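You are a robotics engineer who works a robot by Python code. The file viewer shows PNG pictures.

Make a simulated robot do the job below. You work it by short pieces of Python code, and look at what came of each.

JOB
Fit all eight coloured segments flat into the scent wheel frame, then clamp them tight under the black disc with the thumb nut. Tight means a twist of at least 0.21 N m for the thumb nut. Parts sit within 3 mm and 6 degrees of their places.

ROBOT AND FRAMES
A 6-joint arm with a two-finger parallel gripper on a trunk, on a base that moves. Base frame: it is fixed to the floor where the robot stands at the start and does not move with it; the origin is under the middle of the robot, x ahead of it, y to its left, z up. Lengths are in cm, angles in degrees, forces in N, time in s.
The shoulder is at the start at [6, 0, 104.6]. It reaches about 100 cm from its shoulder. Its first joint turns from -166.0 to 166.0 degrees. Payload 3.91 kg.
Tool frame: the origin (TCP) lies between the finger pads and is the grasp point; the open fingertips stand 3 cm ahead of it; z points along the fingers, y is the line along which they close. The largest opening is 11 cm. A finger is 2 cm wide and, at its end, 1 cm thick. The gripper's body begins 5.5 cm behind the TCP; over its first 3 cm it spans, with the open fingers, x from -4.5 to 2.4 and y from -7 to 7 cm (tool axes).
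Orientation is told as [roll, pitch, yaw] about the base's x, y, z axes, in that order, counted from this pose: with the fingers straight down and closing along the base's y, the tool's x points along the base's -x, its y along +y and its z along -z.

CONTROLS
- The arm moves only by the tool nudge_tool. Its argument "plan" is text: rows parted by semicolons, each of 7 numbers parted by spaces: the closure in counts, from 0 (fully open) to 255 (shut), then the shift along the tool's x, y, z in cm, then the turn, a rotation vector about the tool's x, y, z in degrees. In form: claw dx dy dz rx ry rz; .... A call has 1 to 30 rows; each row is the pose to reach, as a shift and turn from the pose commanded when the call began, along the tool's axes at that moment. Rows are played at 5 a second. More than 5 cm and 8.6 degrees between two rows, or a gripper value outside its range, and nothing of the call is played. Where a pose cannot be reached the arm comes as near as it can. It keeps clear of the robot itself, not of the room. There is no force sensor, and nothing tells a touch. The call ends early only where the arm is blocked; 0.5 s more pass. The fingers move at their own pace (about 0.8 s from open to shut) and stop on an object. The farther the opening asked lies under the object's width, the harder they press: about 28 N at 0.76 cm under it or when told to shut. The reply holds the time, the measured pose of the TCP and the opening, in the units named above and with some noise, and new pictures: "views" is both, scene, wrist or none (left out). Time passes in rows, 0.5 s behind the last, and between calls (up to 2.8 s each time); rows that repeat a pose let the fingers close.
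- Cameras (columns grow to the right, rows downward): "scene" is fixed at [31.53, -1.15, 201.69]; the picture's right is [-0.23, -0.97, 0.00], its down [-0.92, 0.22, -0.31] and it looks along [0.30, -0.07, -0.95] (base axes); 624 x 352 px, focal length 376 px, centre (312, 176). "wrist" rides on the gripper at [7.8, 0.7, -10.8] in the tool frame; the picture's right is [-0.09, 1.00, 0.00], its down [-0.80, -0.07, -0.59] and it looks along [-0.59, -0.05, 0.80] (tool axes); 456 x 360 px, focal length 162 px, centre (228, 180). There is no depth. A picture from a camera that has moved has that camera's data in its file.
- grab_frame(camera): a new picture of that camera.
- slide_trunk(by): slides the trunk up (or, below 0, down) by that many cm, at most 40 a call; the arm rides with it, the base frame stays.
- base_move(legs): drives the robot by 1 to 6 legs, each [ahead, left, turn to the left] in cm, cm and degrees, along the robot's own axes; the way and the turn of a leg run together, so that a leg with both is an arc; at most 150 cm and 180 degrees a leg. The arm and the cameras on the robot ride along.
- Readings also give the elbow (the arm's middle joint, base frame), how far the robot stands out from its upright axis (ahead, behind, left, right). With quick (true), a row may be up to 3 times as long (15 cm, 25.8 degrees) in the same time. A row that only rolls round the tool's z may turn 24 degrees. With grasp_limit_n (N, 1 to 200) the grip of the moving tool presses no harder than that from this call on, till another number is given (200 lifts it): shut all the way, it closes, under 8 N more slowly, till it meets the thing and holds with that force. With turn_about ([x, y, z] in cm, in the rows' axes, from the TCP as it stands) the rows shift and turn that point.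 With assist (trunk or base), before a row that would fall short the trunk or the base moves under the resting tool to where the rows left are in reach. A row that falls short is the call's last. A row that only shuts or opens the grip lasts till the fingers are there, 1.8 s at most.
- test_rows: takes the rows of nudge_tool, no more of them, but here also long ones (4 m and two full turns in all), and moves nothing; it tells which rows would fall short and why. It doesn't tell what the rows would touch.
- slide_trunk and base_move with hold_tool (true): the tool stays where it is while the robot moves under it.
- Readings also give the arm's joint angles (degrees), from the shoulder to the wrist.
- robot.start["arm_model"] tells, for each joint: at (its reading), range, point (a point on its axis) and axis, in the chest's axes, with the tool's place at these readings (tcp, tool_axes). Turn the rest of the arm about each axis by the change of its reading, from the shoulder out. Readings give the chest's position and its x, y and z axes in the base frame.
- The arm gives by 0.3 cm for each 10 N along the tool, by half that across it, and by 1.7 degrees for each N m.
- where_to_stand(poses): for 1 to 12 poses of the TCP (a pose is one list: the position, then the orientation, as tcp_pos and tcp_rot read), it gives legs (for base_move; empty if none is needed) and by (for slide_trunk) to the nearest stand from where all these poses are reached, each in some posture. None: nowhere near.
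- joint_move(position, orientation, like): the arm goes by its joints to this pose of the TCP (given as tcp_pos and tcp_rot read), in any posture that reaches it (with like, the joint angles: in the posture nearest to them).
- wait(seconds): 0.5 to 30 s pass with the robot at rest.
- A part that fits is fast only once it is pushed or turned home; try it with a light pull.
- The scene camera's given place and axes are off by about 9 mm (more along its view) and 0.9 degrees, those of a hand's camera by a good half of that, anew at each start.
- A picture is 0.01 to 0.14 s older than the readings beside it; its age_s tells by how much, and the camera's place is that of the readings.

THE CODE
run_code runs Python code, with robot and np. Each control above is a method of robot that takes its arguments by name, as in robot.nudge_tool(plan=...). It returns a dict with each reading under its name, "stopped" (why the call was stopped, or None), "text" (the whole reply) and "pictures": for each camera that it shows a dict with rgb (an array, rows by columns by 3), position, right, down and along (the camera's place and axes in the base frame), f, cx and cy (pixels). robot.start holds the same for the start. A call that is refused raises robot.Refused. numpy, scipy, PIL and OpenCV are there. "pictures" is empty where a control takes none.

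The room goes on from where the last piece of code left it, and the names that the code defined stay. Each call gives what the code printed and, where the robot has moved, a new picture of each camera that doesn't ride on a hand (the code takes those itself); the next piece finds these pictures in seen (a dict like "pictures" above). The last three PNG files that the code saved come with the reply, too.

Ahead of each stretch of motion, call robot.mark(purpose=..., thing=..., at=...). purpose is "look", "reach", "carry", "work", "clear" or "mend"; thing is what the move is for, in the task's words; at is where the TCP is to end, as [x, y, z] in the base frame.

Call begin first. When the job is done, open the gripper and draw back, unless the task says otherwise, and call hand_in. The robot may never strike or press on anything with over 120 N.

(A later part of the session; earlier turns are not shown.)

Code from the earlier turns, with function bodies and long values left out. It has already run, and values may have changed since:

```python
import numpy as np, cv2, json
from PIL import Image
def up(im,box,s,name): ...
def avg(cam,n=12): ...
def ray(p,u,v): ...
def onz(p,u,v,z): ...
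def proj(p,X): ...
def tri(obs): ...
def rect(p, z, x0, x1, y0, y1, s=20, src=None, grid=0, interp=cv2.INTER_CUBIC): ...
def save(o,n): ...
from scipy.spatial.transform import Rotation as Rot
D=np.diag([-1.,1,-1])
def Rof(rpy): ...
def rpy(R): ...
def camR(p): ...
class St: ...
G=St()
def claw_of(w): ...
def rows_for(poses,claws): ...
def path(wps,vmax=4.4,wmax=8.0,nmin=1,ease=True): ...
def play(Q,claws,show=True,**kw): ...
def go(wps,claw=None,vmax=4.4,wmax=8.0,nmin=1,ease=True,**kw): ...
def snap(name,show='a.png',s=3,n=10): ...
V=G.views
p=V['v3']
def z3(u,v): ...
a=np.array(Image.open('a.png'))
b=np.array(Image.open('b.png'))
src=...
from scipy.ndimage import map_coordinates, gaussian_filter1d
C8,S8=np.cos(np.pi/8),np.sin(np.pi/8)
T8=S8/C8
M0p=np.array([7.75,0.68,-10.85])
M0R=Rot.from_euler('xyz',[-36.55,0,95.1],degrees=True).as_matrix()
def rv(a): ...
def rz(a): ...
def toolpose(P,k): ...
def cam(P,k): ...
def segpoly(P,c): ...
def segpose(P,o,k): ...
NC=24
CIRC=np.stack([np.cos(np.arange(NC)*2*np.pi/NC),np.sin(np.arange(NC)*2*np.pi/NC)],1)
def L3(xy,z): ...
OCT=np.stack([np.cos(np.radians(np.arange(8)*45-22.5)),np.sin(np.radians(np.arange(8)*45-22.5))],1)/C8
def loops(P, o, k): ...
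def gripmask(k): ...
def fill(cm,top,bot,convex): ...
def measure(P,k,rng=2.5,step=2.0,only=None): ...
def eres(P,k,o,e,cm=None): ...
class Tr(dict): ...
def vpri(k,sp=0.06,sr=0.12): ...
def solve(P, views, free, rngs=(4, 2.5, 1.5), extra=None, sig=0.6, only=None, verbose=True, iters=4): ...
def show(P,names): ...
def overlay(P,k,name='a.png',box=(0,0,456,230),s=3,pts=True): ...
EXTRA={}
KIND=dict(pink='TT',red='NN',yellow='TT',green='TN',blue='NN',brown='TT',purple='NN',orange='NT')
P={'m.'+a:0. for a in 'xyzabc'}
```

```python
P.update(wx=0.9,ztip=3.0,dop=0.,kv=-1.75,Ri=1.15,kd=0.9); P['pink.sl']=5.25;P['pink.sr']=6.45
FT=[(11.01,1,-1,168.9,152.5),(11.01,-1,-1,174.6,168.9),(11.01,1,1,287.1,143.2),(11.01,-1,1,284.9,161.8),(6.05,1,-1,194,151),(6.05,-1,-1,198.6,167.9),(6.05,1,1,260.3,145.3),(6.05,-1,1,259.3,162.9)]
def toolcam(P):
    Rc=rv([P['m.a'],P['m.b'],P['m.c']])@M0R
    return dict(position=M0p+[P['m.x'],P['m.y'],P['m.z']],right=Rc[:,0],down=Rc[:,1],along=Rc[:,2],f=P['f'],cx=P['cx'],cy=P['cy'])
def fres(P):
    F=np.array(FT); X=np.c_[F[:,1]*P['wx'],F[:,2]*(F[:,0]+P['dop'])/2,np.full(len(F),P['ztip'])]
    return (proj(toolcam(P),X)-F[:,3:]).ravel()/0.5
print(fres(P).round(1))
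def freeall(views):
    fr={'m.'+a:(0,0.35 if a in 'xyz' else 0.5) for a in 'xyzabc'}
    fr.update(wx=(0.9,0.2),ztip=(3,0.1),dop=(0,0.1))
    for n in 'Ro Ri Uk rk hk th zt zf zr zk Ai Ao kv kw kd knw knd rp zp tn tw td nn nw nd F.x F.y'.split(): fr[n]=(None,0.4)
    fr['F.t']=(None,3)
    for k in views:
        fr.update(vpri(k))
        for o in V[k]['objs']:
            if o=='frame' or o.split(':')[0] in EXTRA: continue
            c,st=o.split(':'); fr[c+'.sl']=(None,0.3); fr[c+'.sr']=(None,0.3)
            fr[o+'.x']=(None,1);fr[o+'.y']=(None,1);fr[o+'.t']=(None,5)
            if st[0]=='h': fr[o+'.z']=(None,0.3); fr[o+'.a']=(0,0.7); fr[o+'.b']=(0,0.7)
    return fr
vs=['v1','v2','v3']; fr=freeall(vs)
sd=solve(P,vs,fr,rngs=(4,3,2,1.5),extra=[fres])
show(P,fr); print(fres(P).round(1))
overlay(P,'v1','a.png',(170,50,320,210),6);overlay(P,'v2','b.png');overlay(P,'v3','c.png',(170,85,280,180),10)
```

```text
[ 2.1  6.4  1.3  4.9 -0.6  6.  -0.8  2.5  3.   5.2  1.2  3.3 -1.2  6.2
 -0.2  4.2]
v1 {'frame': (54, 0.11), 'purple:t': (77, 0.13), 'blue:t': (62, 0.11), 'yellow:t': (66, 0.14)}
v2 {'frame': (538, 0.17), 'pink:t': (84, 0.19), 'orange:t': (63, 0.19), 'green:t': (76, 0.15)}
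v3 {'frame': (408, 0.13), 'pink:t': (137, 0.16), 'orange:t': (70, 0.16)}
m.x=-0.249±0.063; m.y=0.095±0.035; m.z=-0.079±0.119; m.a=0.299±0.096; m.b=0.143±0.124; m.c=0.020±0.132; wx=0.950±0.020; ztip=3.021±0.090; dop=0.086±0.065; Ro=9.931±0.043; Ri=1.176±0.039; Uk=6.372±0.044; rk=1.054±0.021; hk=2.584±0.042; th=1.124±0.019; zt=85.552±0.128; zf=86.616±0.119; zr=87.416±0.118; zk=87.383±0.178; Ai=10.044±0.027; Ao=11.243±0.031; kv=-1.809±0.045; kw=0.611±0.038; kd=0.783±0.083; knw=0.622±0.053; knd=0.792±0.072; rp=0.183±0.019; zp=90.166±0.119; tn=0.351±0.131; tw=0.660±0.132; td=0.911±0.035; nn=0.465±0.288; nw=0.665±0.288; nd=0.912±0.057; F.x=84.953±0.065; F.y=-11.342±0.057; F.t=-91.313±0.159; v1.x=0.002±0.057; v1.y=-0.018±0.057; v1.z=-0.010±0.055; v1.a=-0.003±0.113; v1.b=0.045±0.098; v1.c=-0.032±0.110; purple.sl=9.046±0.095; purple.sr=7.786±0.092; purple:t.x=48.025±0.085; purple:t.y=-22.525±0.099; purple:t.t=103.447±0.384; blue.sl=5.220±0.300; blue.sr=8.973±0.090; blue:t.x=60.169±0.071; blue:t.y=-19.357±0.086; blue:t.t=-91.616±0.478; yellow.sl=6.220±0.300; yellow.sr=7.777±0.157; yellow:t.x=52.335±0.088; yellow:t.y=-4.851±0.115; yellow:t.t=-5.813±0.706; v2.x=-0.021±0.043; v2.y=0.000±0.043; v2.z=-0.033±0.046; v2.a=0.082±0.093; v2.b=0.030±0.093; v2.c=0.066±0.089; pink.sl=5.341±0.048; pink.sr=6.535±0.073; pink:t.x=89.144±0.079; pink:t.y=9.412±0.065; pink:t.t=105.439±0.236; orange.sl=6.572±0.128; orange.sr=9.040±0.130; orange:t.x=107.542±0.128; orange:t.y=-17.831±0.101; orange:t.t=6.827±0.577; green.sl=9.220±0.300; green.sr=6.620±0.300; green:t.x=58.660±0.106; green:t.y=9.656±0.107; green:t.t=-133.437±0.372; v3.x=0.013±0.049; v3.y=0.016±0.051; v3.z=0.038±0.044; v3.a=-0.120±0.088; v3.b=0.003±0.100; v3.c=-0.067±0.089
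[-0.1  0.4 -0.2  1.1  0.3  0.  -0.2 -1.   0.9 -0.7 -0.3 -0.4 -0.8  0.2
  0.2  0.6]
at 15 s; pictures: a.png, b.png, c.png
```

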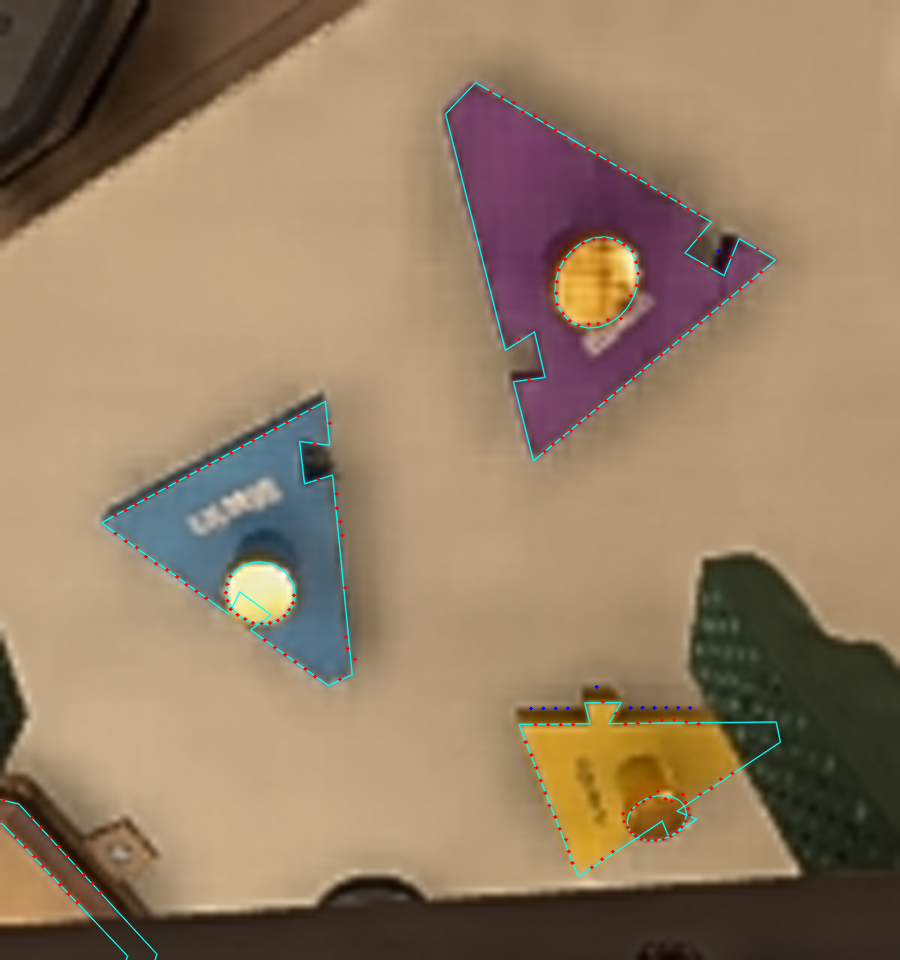

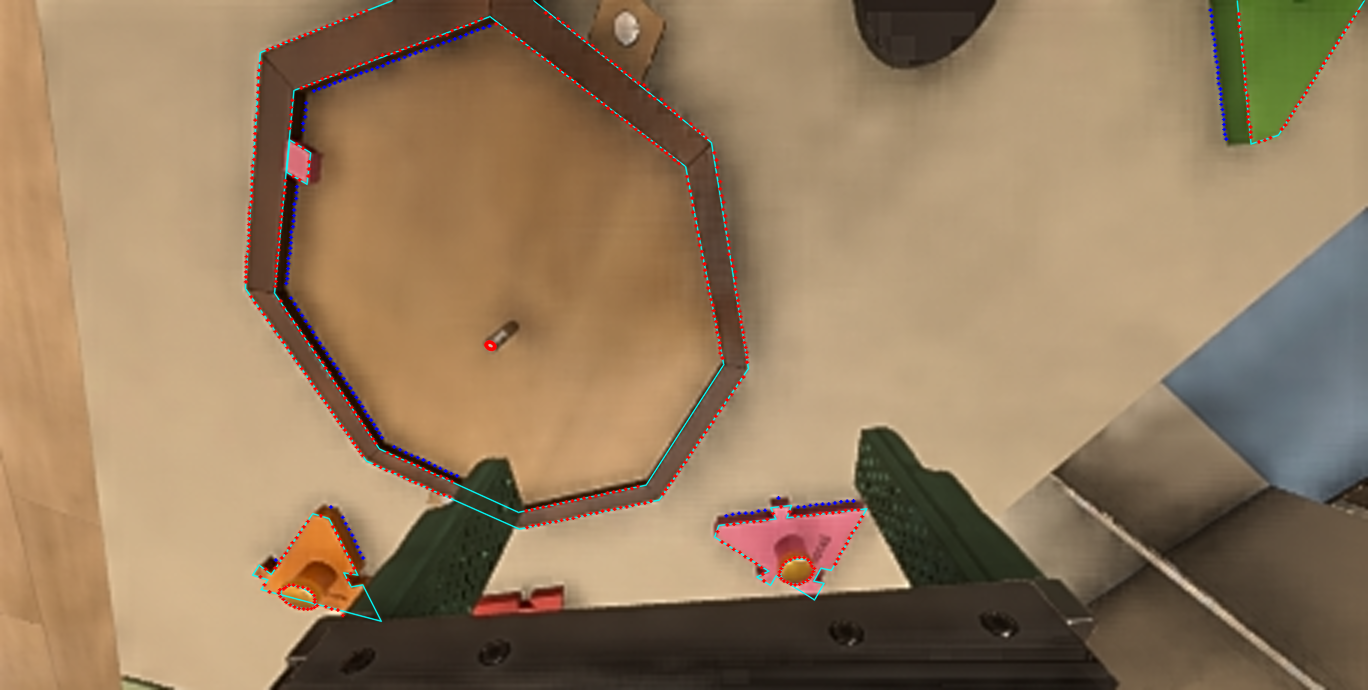

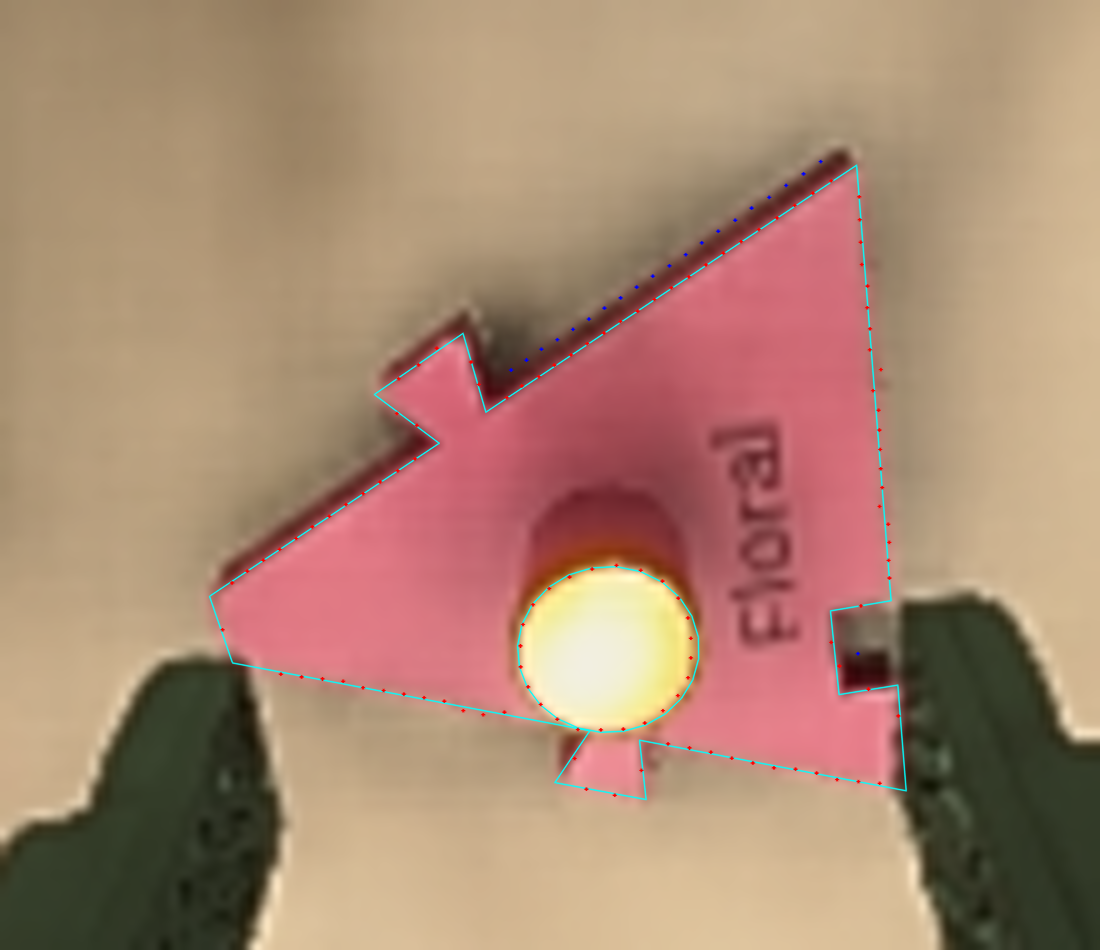

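```python
def grip(c=255,**kw):
    return play(np.array([[*G.p,*G.rpy]]),[c],**kw)
x,y=P['pink:t.x'],P['pink:t.y']; zg=P['zt']+P['th']+3.4
robot.mark(purpose='reach',thing='pink segment',at=[x,y,zg])
Q=path([[x,y,93,10],[x,y,zg,10]],vmax=2.5)
play(np.vstack([Q,Q[-1]]),[claw_of(4)]*len(Q)+[255])
p=snap('v4'); up(p['rgb'],(150,50,310,210),7,'b.png')
```

```text
cmd [89.14  9.41 90.08] [ 0.  0. 10.] | got [89.38, 9.45, 90.21] [0.1, -0.2, 9.8] open 2.08 j [1.2, 63.4, 0.0, 47.4, -0.1, 69.0, 78.6] t 16.7
["joints allow a turn about the tool's z of: [90.0, -250.0]"]
at 17 s; pictures: scene, a.png, b.png
```

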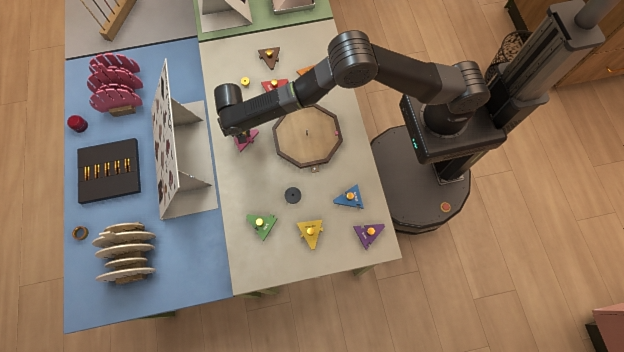

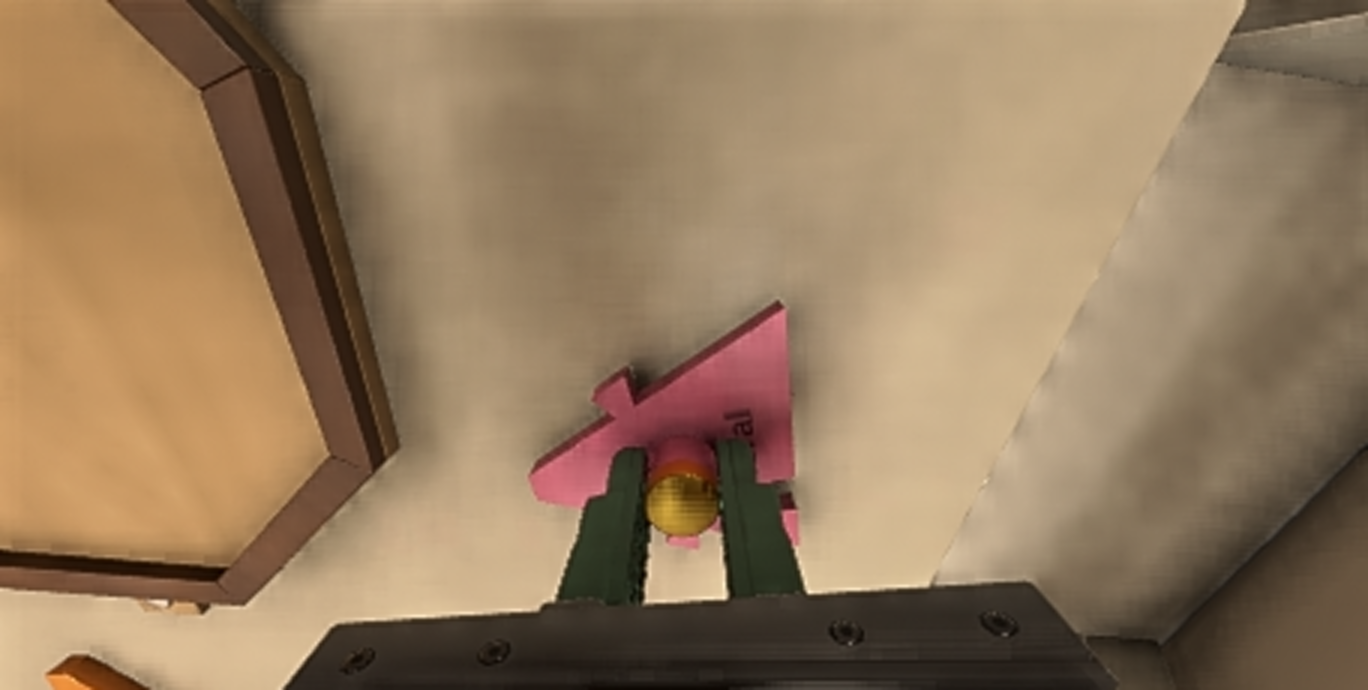

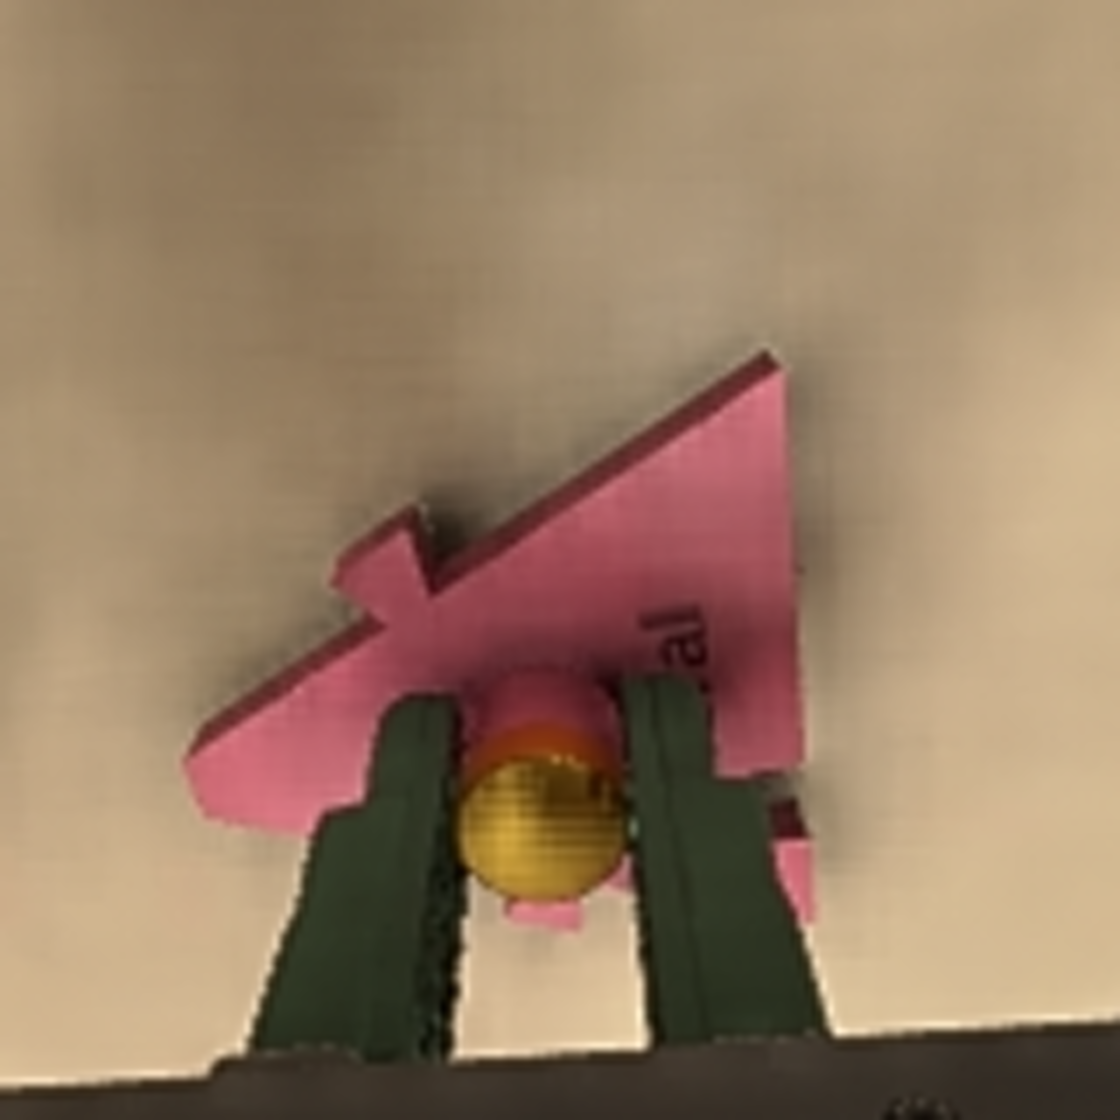

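```python
ORDER=['pink','red','yellow','green','blue','brown','purple','orange']
def wrap(a): return (a+180)%360-180
def init_held(c,o=None):
    o=o or c+':h'; Rh=Rof(G.rpy)@D
    q=Rh.T@(np.array([P[c+':t.x'],P[c+':t.y'],P['zt']+P['th']])-G.p)
    P.update({o+'.x':q[0],o+'.y':0.,o+'.z':q[2],o+'.t':wrap(P[c+':t.t']-G.rpy[2]),o+'.a':0.,o+'.b':0.})
def slot(c,e=0.06):
    t=P['F.t']+45*ORDER.index(c); u=P['Uk']+e
    return np.array([P['F.x']+u*np.cos(np.radians(t)),P['F.y']+u*np.sin(np.radians(t))]),t
def tcp_for(o,xy,t,dz,near):
    yaw=near+wrap(t-P[o+'.t']-near)
    q=np.array([*xy,P['zf']+P['th']+dz])-rz(yaw)@[P[o+'.x'],P[o+'.y'],P[o+'.z']]
    return np.array([*q,yaw])
init_held('pink'); V['v4']['objs']=['frame','pink:h']
vs=['v1','v2','v3','v4']; fr=freeall(vs)
sd=solve(P,vs,fr,rngs=(3,2,1.5),extra=[fres])
show(P,[n for n in fr if n[0] in 'mFzA' or ':h' in n or n.startswith('v4') or len(n)<4])
T=tcp_for('pink:h',*slot('pink'),0,170); print(T)
robot.mark(purpose='carry',thing='pink segment',at=list(T[:3]))
go([[G.p[0],G.p[1]-0.5,94.5,14],[88,-1,96.5,65],[T[0]+0.5,T[1]+2,96,T[3]-18],[T[0],T[1],T[2]+2.0,T[3]]])
p=snap('v5')
```

```text
v1 {'frame': (60, 0.13), 'purple:t': (77, 0.14), 'blue:t': (63, 0.13), 'yellow:t': (65, 0.16)}
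v2 {'frame': (538, 0.18), 'pink:t': (84, 0.19), 'orange:t': (63, 0.13), 'green:t': (75, 0.13)}
v3 {'frame': (407, 0.13), 'pink:t': (137, 0.17), 'orange:t': (70, 0.13)}
v4 {'frame': (313, 0.15), 'pink:h': (164, 0.1)}
m.x=-0.248±0.061; m.y=0.083±0.033; m.z=-0.068±0.110; m.a=0.254±0.084; m.b=0.127±0.110; m.c=0.031±0.125; wx=0.950±0.020; ztip=3.024±0.088; dop=0.082±0.064; Ro=9.910±0.040; Ri=1.163±0.035; Uk=6.357±0.041; rk=1.049±0.018; hk=2.599±0.038; th=1.123±0.018; zt=85.597±0.118; zf=86.643±0.109; zr=87.451±0.108; zk=87.398±0.160; Ai=10.029±0.024; Ao=11.218±0.027; kv=-1.804±0.032; kw=0.610±0.038; kd=0.777±0.074; knw=0.622±0.031; knd=0.784±0.072; rp=0.182±0.019; zp=90.191±0.111; tn=0.350±0.063; tw=0.643±0.065; td=0.900±0.017; nn=0.472±0.288; nw=0.672±0.288; nd=0.913±0.056; F.x=84.932±0.060; F.y=-11.347±0.053; F.t=-91.258±0.142; v4.x=0.020±0.042; v4.y=0.052±0.041; v4.z=-0.014±0.042; v4.a=0.076±0.096; v4.b=0.029±0.100; v4.c=-0.062±0.092; pink:h.x=-0.099±0.059; pink:h.y=0.016±0.034; pink:h.t=95.546±0.210; pink:h.z=-3.319±0.117; pink:h.a=0.038±0.467; pink:h.b=0.256±0.422
[ 84.69465449 -17.73458666  91.08465251 173.19564257]
cmd [ 84.69 -17.73  93.08] [  0.    0.  173.2] | got [84.86, -17.75, 93.21] [0.0, 0.0, 173.3] open 2.08 j [-4.1, 33.2, 0.0, 103.1, -0.1, 43.6, -79.7] t 21.5
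["joints allow a turn about the tool's z of: [250.0, -90.0]"]
at 22 s; pictures: scene, a.png
```

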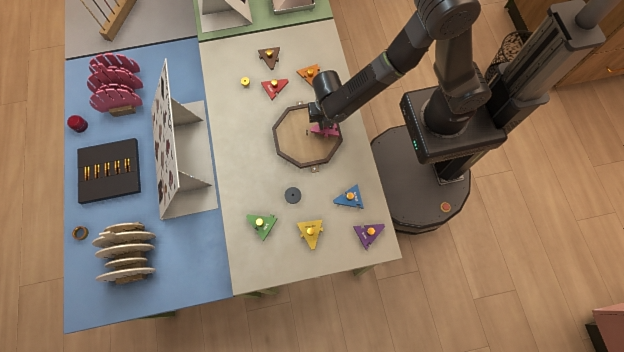

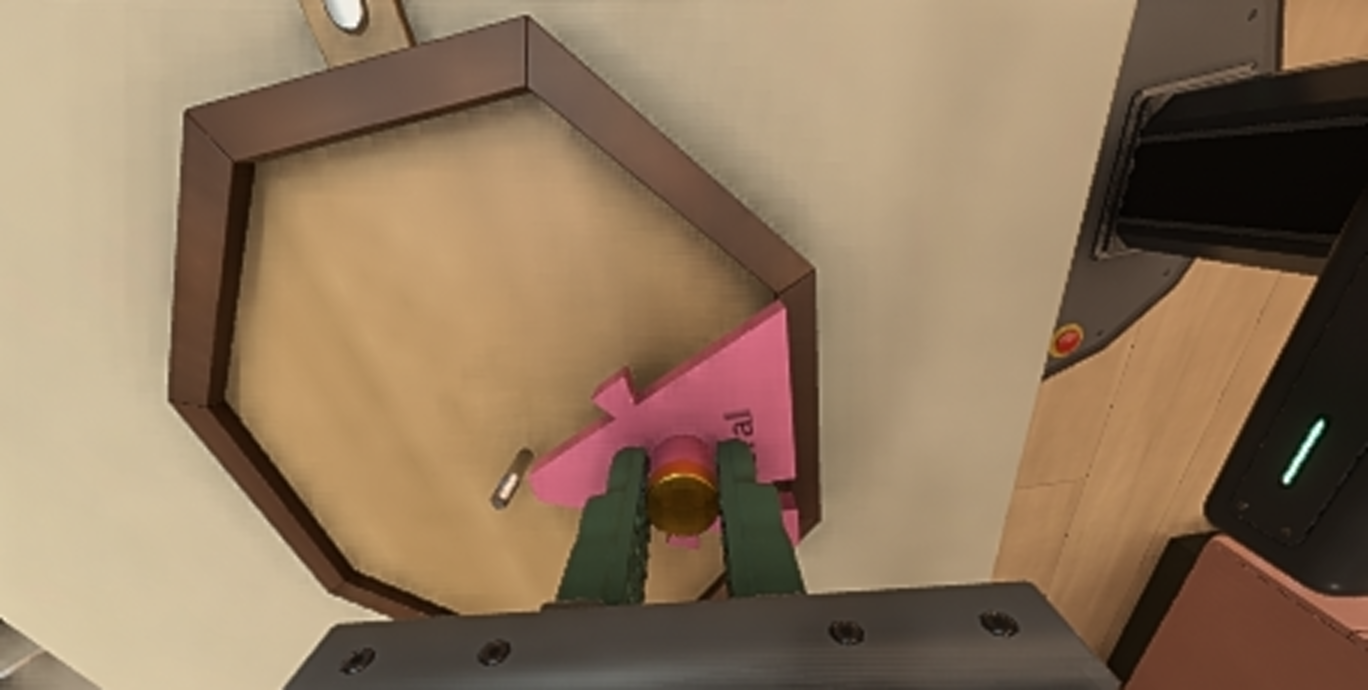

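```python
V['v5']['objs']=['frame','pink:h']
vs=['v1','v2','v3','v4','v5']; fr=freeall(vs)
sd=solve(P,vs,fr,rngs=(4,3,2,1.5),extra=[fres])
show(P,[n for n in fr if n[0] in 'mFzAv' or ':h' in n or len(n)<4])
def inframe(o,k,c=None):
    c=c or o.split(':')[0]
    t,R=segpose(P,o,k); th=P['F.t']+45*ORDER.index(c)
    q=rz(-th)@(t-[P['F.x'],P['F.y'],P['zf']+P['th']]); Rl=rz(-th)@R
    e=Rot.from_matrix(Rl).as_euler('xyz',degrees=True)
    return np.r_[q[0]-P['Uk'],q[1],q[2],e].round(3)
print('u,v,z,tilt_u,tilt_v,yaw',inframe('pink:h','v5'))
overlay(P,'v5','a.png',(40,0,300,210),5);overlay(P,'v5','b.png',(160,85,280,195),10)
```

```text
v1 {'frame': (61, 0.12), 'purple:t': (77, 0.12), 'blue:t': (62, 0.14), 'yellow:t': (65, 0.15)}
v2 {'frame': (538, 0.18), 'pink:t': (83, 0.19), 'orange:t': (63, 0.13), 'green:t': (75, 0.14)}
v3 {'frame': (407, 0.13), 'pink:t': (137, 0.16), 'orange:t': (70, 0.14)}
v4 {'frame': (315, 0.14), 'pink:h': (163, 0.1)}
v5 {'frame': (605, 0.22), 'pink:h': (137, 0.13)}
m.x=-0.222±0.045; m.y=0.081±0.031; m.z=-0.128±0.099; m.a=0.248±0.073; m.b=0.168±0.085; m.c=0.020±0.124; wx=0.954±0.019; ztip=3.032±0.085; dop=0.117±0.052; Ro=9.913±0.039; Ri=1.166±0.033; Uk=6.352±0.039; rk=1.041±0.017; hk=2.608±0.036; th=1.122±0.017; zt=85.640±0.108; zf=86.680±0.099; zr=87.497±0.098; zk=87.441±0.153; Ai=10.034±0.021; Ao=11.223±0.023; kv=-1.801±0.029; kw=0.610±0.038; kd=0.774±0.072; knw=0.620±0.026; knd=0.783±0.072; rp=0.187±0.017; zp=90.239±0.101; tn=0.359±0.048; tw=0.628±0.046; td=0.894±0.013; nn=0.475±0.288; nw=0.676±0.288; nd=0.913±0.056; F.x=84.884±0.035; F.y=-11.373±0.036; F.t=-91.326±0.135; v1.x=0.007±0.055; v1.y=-0.006±0.054; v1.z=-0.006±0.053; v1.a=0.013±0.110; v1.b=0.034±0.092; v1.c=-0.019±0.105; v2.x=-0.041±0.038; v2.y=-0.017±0.036; v2.z=-0.028±0.038; v2.a=0.066±0.085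; v2.b=0.017±0.085; v2.c=0.051±0.074; v3.x=-0.008±0.040; v3.y=-0.035±0.038; v3.z=0.045±0.038; v3.a=-0.163±0.078; v3.b=-0.017±0.093; v3.c=-0.094±0.077; v4.x=0.021±0.041; v4.y=0.039±0.039; v4.z=-0.015±0.039; v4.a=0.081±0.093; v4.b=0.006±0.097; v4.c=-0.113±0.088; pink:h.x=-0.143±0.045; pink:h.y=0.015±0.031; pink:h.t=95.545±0.186; pink:h.z=-3.248±0.108; pink:h.a=0.026±0.410; pink:h.b=0.304±0.377; v5.x=0.023±0.052; v5.y=0.020±0.045; v5.z=-0.001±0.035; v5.a=0.007±0.083; v5.b=-0.060±0.090; v5.c=0.134±0.078
u,v,z,tilt_u,tilt_v,yaw [ 0.02   0.124  2.034  0.36  -0.047  0.201]
at 22 s; pictures: a.png, b.png
```

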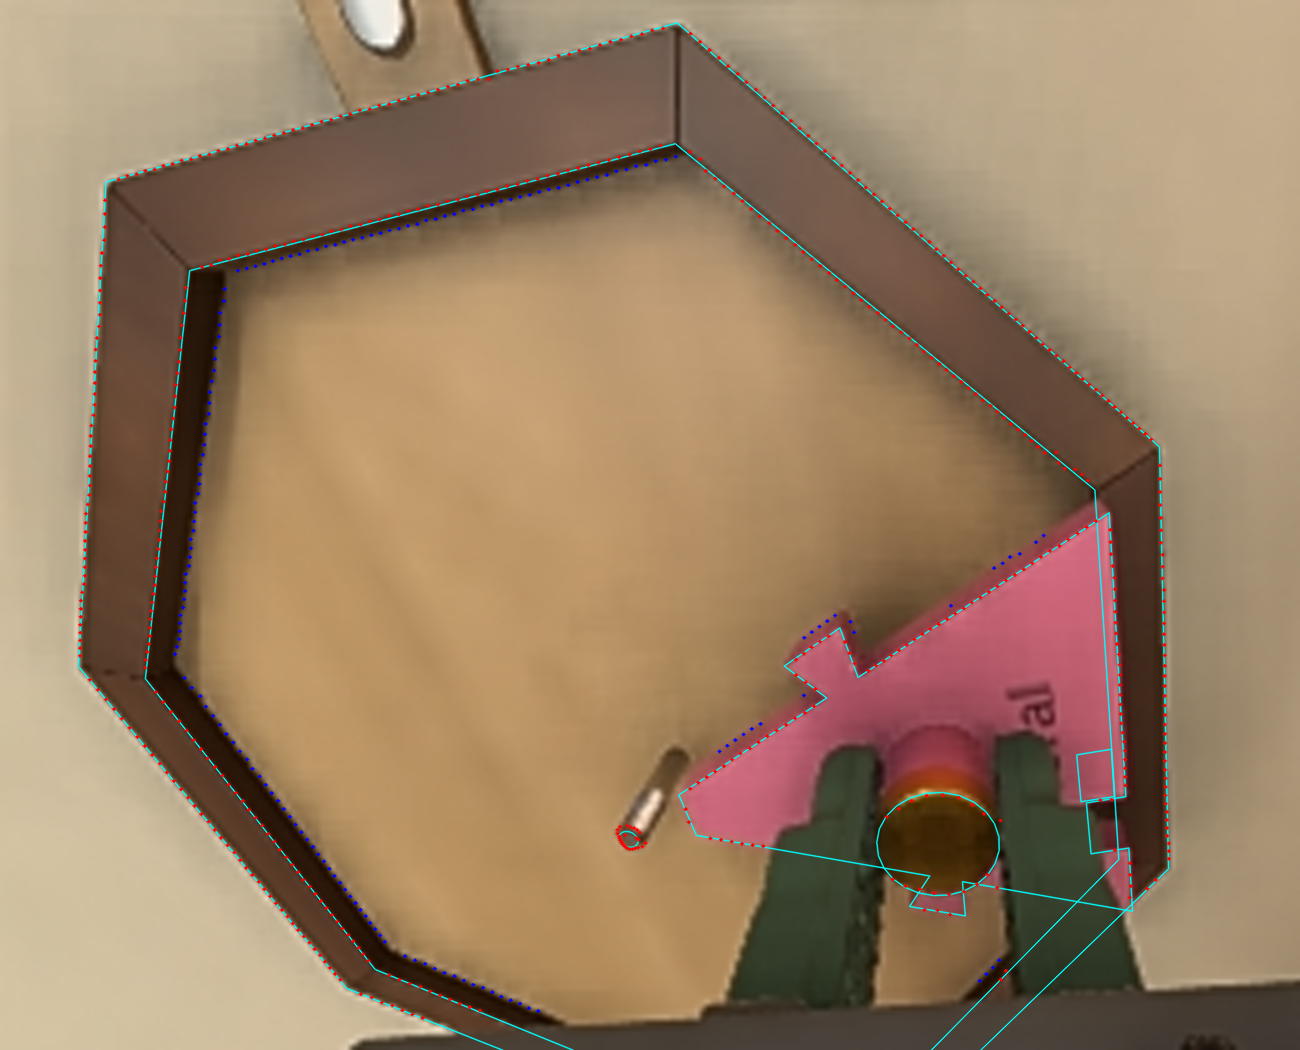

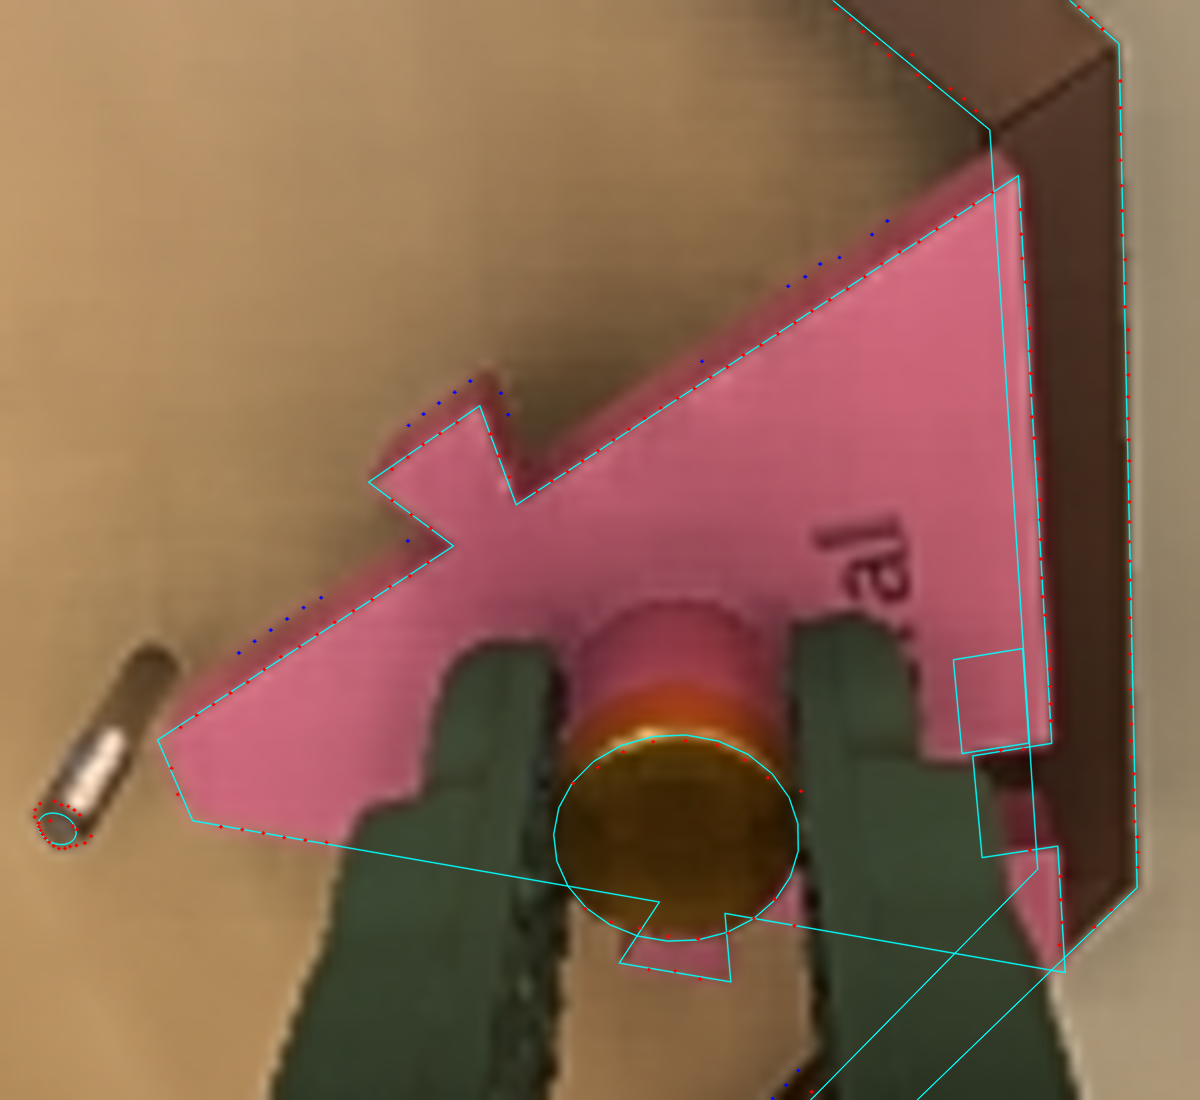

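```python
def correct(o,k,dz,u=0.05,v=0.,t=0.):
    c=o.split(':')[0]; e=inframe(o,k); th=P['F.t']+45*ORDER.index(c)
    d=rz(th)@[u-e[0],v-e[1],dz-e[2]]; dy=t-e[5]
    p0,r0=V[k]['cmd']; arm=rz(r0[2])@[P[o+'.x'],P[o+'.y'],0]
    return np.array([*(p0+d+arm-rz(dy)@arm),r0[2]+dy])
def local(k,objs,freeobjs=(),rngs=(3,2,1.5),sp=0.08,sr=0.15,tilt=0.7):
    V[k]['objs']=objs; fr=vpri(k,sp,sr)
    for o in freeobjs:
        fr[o+'.x']=(None,0.5);fr[o+'.y']=(None,0.5);fr[o+'.t']=(None,3)
        if ':h' in o: fr[o+'.z']=(None,0.1); fr[o+'.a']=(0,tilt); fr[o+'.b']=(0,tilt)
    solve(P,[k],fr,rngs=rngs); show(P,fr)
go([correct('pink:h','v5',1.0)])
p=snap('v6'); local('v6',['frame','pink:h']); print(inframe('pink:h','v6'))
overlay(P,'v6','b.png',(160,85,280,195),10)
```

```text
cmd [ 84.57 -17.76  92.05] [  0.     0.   172.99] | got [84.71, -17.83, 92.2] [0.1, 0.0, 173.1] open 2.08 j [-4.1, 34.4, 0.0, 103.6, 0.0, 42.0, -79.4] t 22.1
["joints allow a turn about the tool's z of: [250.0, -90.0]"]
v6 {'frame': (615, 0.24), 'pink:h': (145, 0.1)}
v6.x=0.100±0.011; v6.y=-0.045±0.010; v6.z=0.004±0.020; v6.a=-0.070±0.072; v6.b=-0.080±0.071; v6.c=0.157±0.046
[ 0.117  0.08   1.005  0.382 -0.123  0.022]
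at 22 s; pictures: scene, a.png, b.png
```

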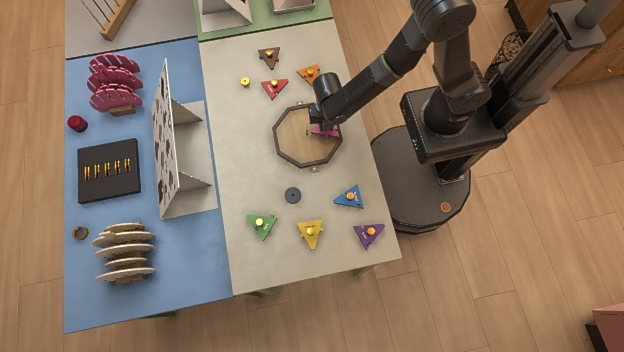

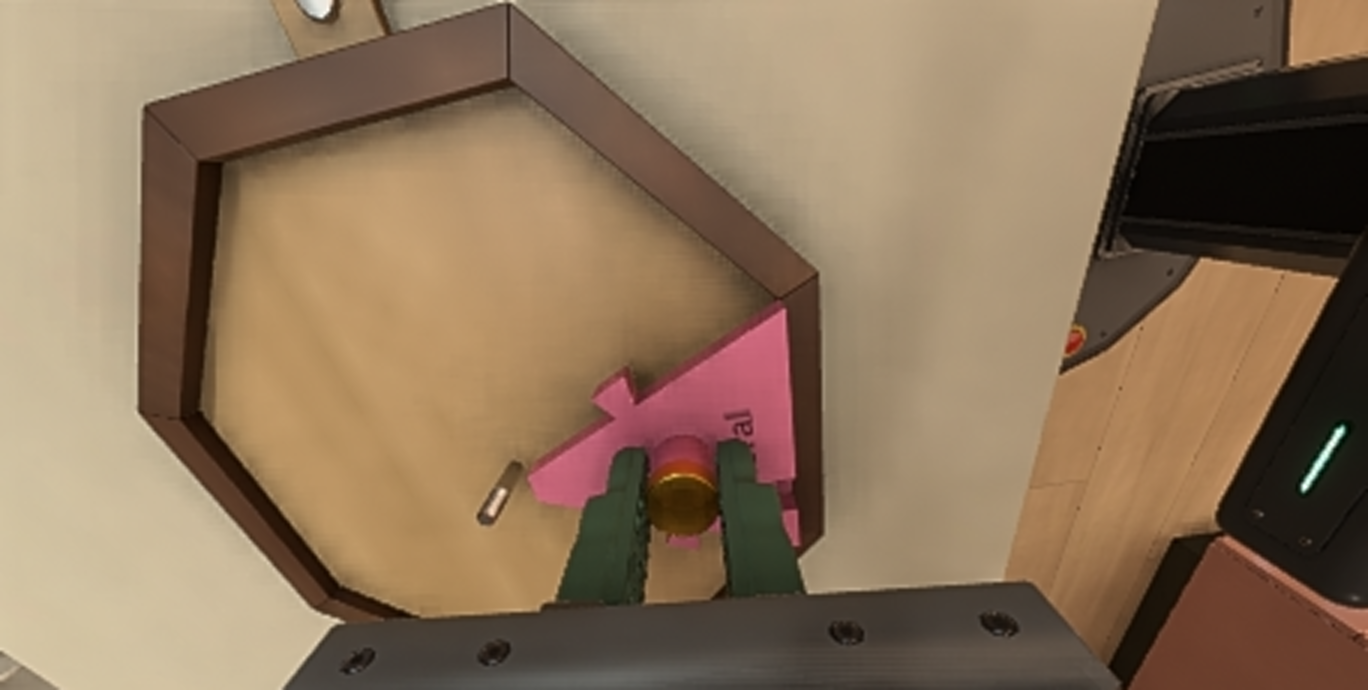

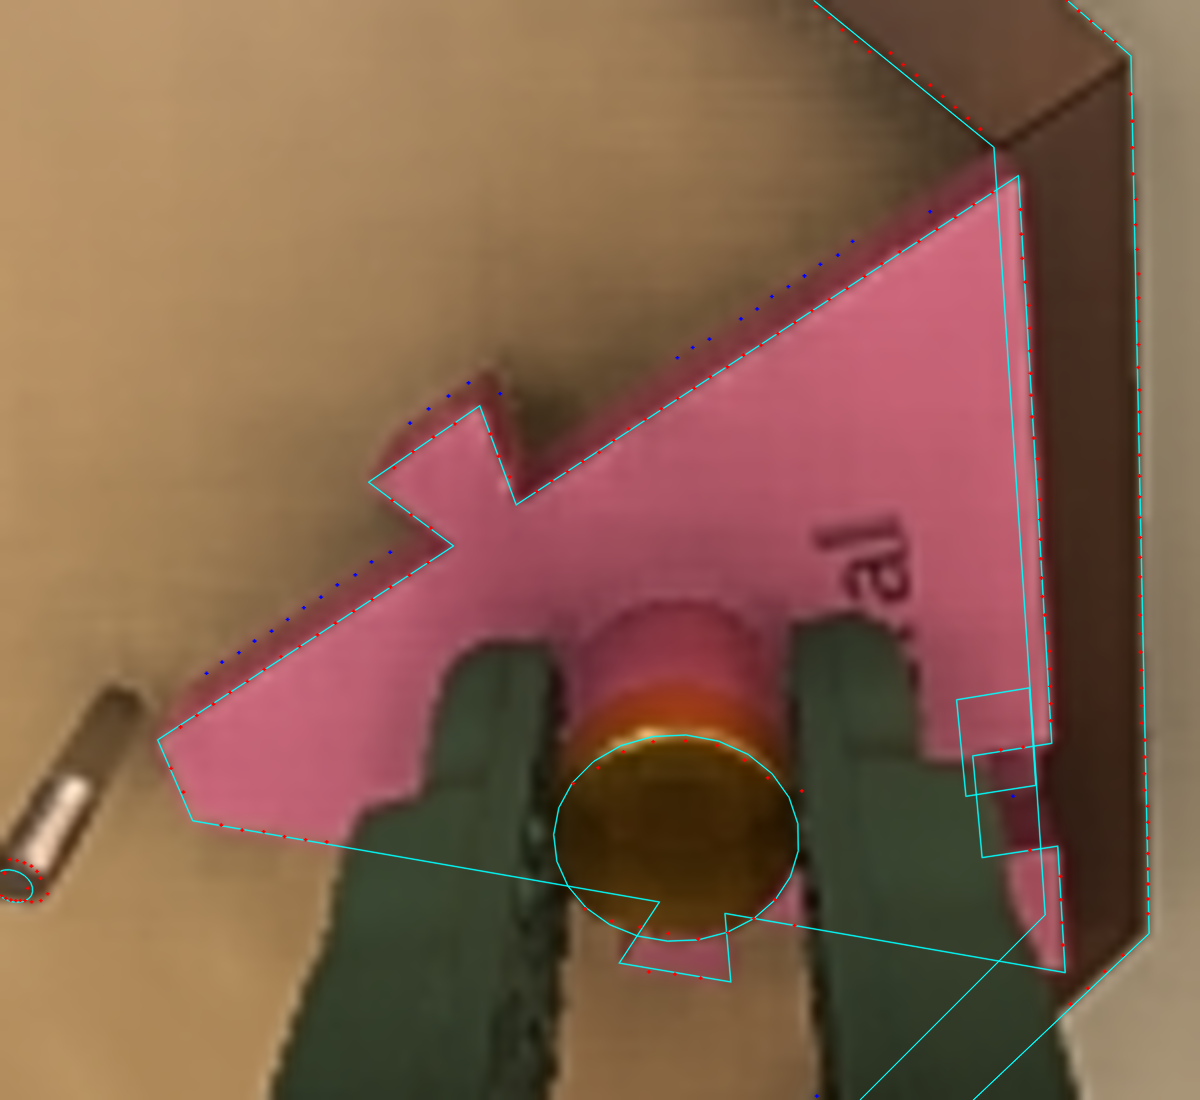

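```python
src=src.replace("for t_,u_,s_ in zip(ts,uv,sc):","lum=prof@np.array([.3,.59,.11],np.float32)\n                    for t_,u_,s_,l_ in zip(ts,uv,sc,lum):")
src=src.replace("min(1,s_[b_]/15)*(0.5 if rnd else 1)))","min(1,s_[b_]/15)*(0.5 if rnd else 1),(l_[min(b_+5,len(l_)-1)]-l_[max(b_-5,0)])/(l_[min(b_+5,len(l_)-1)]+l_[max(b_-5,0)]+1)))")
src=src.replace("w=rec[:,9],","w=rec[:,9],c=rec[:,10],")
src=src.replace("return ((proj(cm,Vt[e['i']]*(1-e['t'])+Vt[e['j']]*e['t'])-e['m'])*e['n']).sum(1)",
 "uv=proj(cm,Vt[e['i']]*(1-e['t'])+Vt[e['j']]*e['t']); d=uv-[228,180]; uv=uv+d*P['k1']*0.01*(d**2).sum(1,keepdims=True)/162**2\n    return ((uv-e['m'])*e['n']).sum(1)+P['eb']*e['c']")
exec(src); P.update(k1=0.,eb=0.)
vs=['v1','v2','v3','v4','v5','v6']; fr=freeall(vs); fr.update(eb=(0,1))
sd=solve(P,vs,fr,rngs=(2,1.5),extra=[fres])
show(P,[n for n in fr if n[0] in 'mFzA' or ':h' in n or len(n)<4]); print(inframe('pink:h','v5'),inframe('pink:h','v6'))
P2=dict(P); fr.update(k1=(0,2),f=(162.2,2),cx=(228,1),cy=(180,1))
sd=solve(P2,vs,fr,rngs=(2,1.5),extra=[fres])
show(P2,[n for n in fr if n[0] in 'mFzA' or ':h' in n or len(n)<4])
P,P2=P2,P; print(inframe('pink:h','v5'),inframe('pink:h','v6')); P,P2=P2,P
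```

```text
v1 {'frame': (61, 0.13), 'purple:t': (77, 0.13), 'blue:t': (63, 0.13), 'yellow:t': (65, 0.14)}
v2 {'frame': (538, 0.19), 'pink:t': (83, 0.18), 'orange:t': (63, 0.13), 'green:t': (75, 0.14)}
v3 {'frame': (408, 0.13), 'pink:t': (137, 0.17), 'orange:t': (70, 0.13)}
v4 {'frame': (315, 0.14), 'pink:h': (164, 0.1)}
v5 {'frame': (557, 0.21), 'pink:h': (137, 0.12)}
v6 {'frame': (615, 0.23), 'pink:h': (147, 0.09)}
m.x=-0.210±0.041; m.y=0.078±0.030; m.z=-0.159±0.097; m.a=0.230±0.066; m.b=0.178±0.073; m.c=0.006±0.123; wx=0.956±0.019; ztip=3.029±0.085; dop=0.131±0.049; Ro=9.909±0.038; Ri=1.169±0.029; Uk=6.342±0.037; rk=1.032±0.015; hk=2.617±0.034; th=1.116±0.020; zt=85.683±0.106; zf=86.713±0.097; zr=87.531±0.096; zk=87.469±0.150; Ai=10.031±0.019; Ao=11.217±0.022; kv=-1.796±0.026; kw=0.612±0.038; kd=0.771±0.071; knw=0.618±0.020; knd=0.782±0.072; rp=0.191±0.017; zp=90.266±0.099; tn=0.364±0.041; tw=0.625±0.038; td=0.893±0.012; nn=0.472±0.288; nw=0.674±0.288; nd=0.912±0.056; F.x=84.859±0.030; F.y=-11.364±0.030; F.t=-91.361±0.132; pink:h.x=-0.163±0.042; pink:h.y=0.012±0.029; pink:h.t=95.575±0.173; pink:h.z=-3.206±0.105; pink:h.a=0.080±0.369; pink:h.b=0.357±0.347; eb=0.018±0.065
[ 0.023  0.125  2.048  0.406 -0.086  0.233] [ 0.118  0.084  1.018  0.409 -0.167  0.037]
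v1 {'frame': (61, 0.13), 'purple:t': (76, 0.14), 'blue:t': (63, 0.13), 'yellow:t': (65, 0.13)}
v2 {'frame': (538, 0.18), 'pink:t': (83, 0.18), 'orange:t': (64, 0.13), 'green:t': (74, 0.11)}
v3 {'frame': (406, 0.13), 'pink:t': (117, 0.15), 'orange:t': (71, 0.13)}
v4 {'frame': (314, 0.15), 'pink:h': (163, 0.1)}
v5 {'frame': (605, 0.21), 'pink:h': (136, 0.11)}
v6 {'frame': (614, 0.22), 'pink:h': (146, 0.09)}
m.x=-0.284±0.053; m.y=0.048±0.034; m.z=-0.040±0.109; m.a=0.148±0.114; m.b=0.384±0.161; m.c=-0.043±0.137; wx=0.956±0.019; ztip=3.015±0.085; dop=0.131±0.050; Ro=9.934±0.040; Ri=1.179±0.029; Uk=6.353±0.037; rk=1.033±0.015; hk=2.617±0.034; th=1.107±0.020; zt=85.758±0.108; zf=86.752±0.097; zr=87.556±0.097; zk=87.507±0.152; Ai=10.043±0.020; Ao=11.232±0.022; kv=-1.803±0.027; kw=0.621±0.039; kd=0.779±0.073; knw=0.621±0.022; knd=0.785±0.073; rp=0.195±0.017; zp=90.277±0.099; tn=0.369±0.041; tw=0.627±0.038; td=0.894±0.012; nn=0.471±0.288; nw=0.672±0.288; nd=0.912±0.056; F.x=84.851±0.030; F.y=-11.372±0.031; F.t=-91.359±0.134; pink:h.x=-0.151±0.042; pink:h.y=0.007±0.029; pink:h.t=95.631±0.174; pink:h.z=-3.211±0.105; pink:h.a=0.131±0.371; pink:h.b=0.434±0.354; eb=0.076±0.067; k1=-0.107±0.150; f=160.717±0.568; cx=227.963±0.377; cy=179.221±0.444
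[ 0.009  0.121  2.023  0.481 -0.131  0.282] [ 0.108  0.079  1.002  0.506 -0.213  0.091]
at 22 s; pictures: none, as the robot has not moved
```

```python
T=correct('pink:h','v6',0.4,u=-0.03,v=-0.01)
go([[T[0],T[1],G.p[2]-0.08,T[3]],T],vmax=0.4,ease=False)
p=snap('v7'); 
for a in 'xyztab': P['pink:h2.'+a]=P['pink:h.'+a]
local('v7',['frame','pink:h2'],['pink:h2']); print(inframe('pink:h2','v7'))
overlay(P,'v7','b.png',(160,85,280,195),10)
```

```text
cmd [ 84.48 -17.61  91.43] [  0.     0.   172.96] | got [84.69, -17.62, 91.65] [0.0, 0.0, 173.1] open 2.08 j [-4.3, 35.3, 0.0, 103.5, -0.1, 41.1, -79.2] t 22.8
["joints allow a turn about the tool's z of: [250.0, -90.0]"]
v7 {'frame': (619, 0.21), 'pink:h2': (158, 0.08)}
v7.x=0.025±0.010; v7.y=0.020±0.009; v7.z=-0.028±0.019; v7.a=0.103±0.071; v7.b=-0.083±0.069; v7.c=0.131±0.045; pink:h2.x=-0.170±0.013; pink:h2.y=0.017±0.010; pink:h2.t=95.568±0.157; pink:h2.z=-3.198±0.036; pink:h2.a=0.005±0.425; pink:h2.b=0.275±0.408
[-0.081 -0.035  0.378  0.354  0.073  0.017]
at 23 s; pictures: scene, a.png, b.png
```

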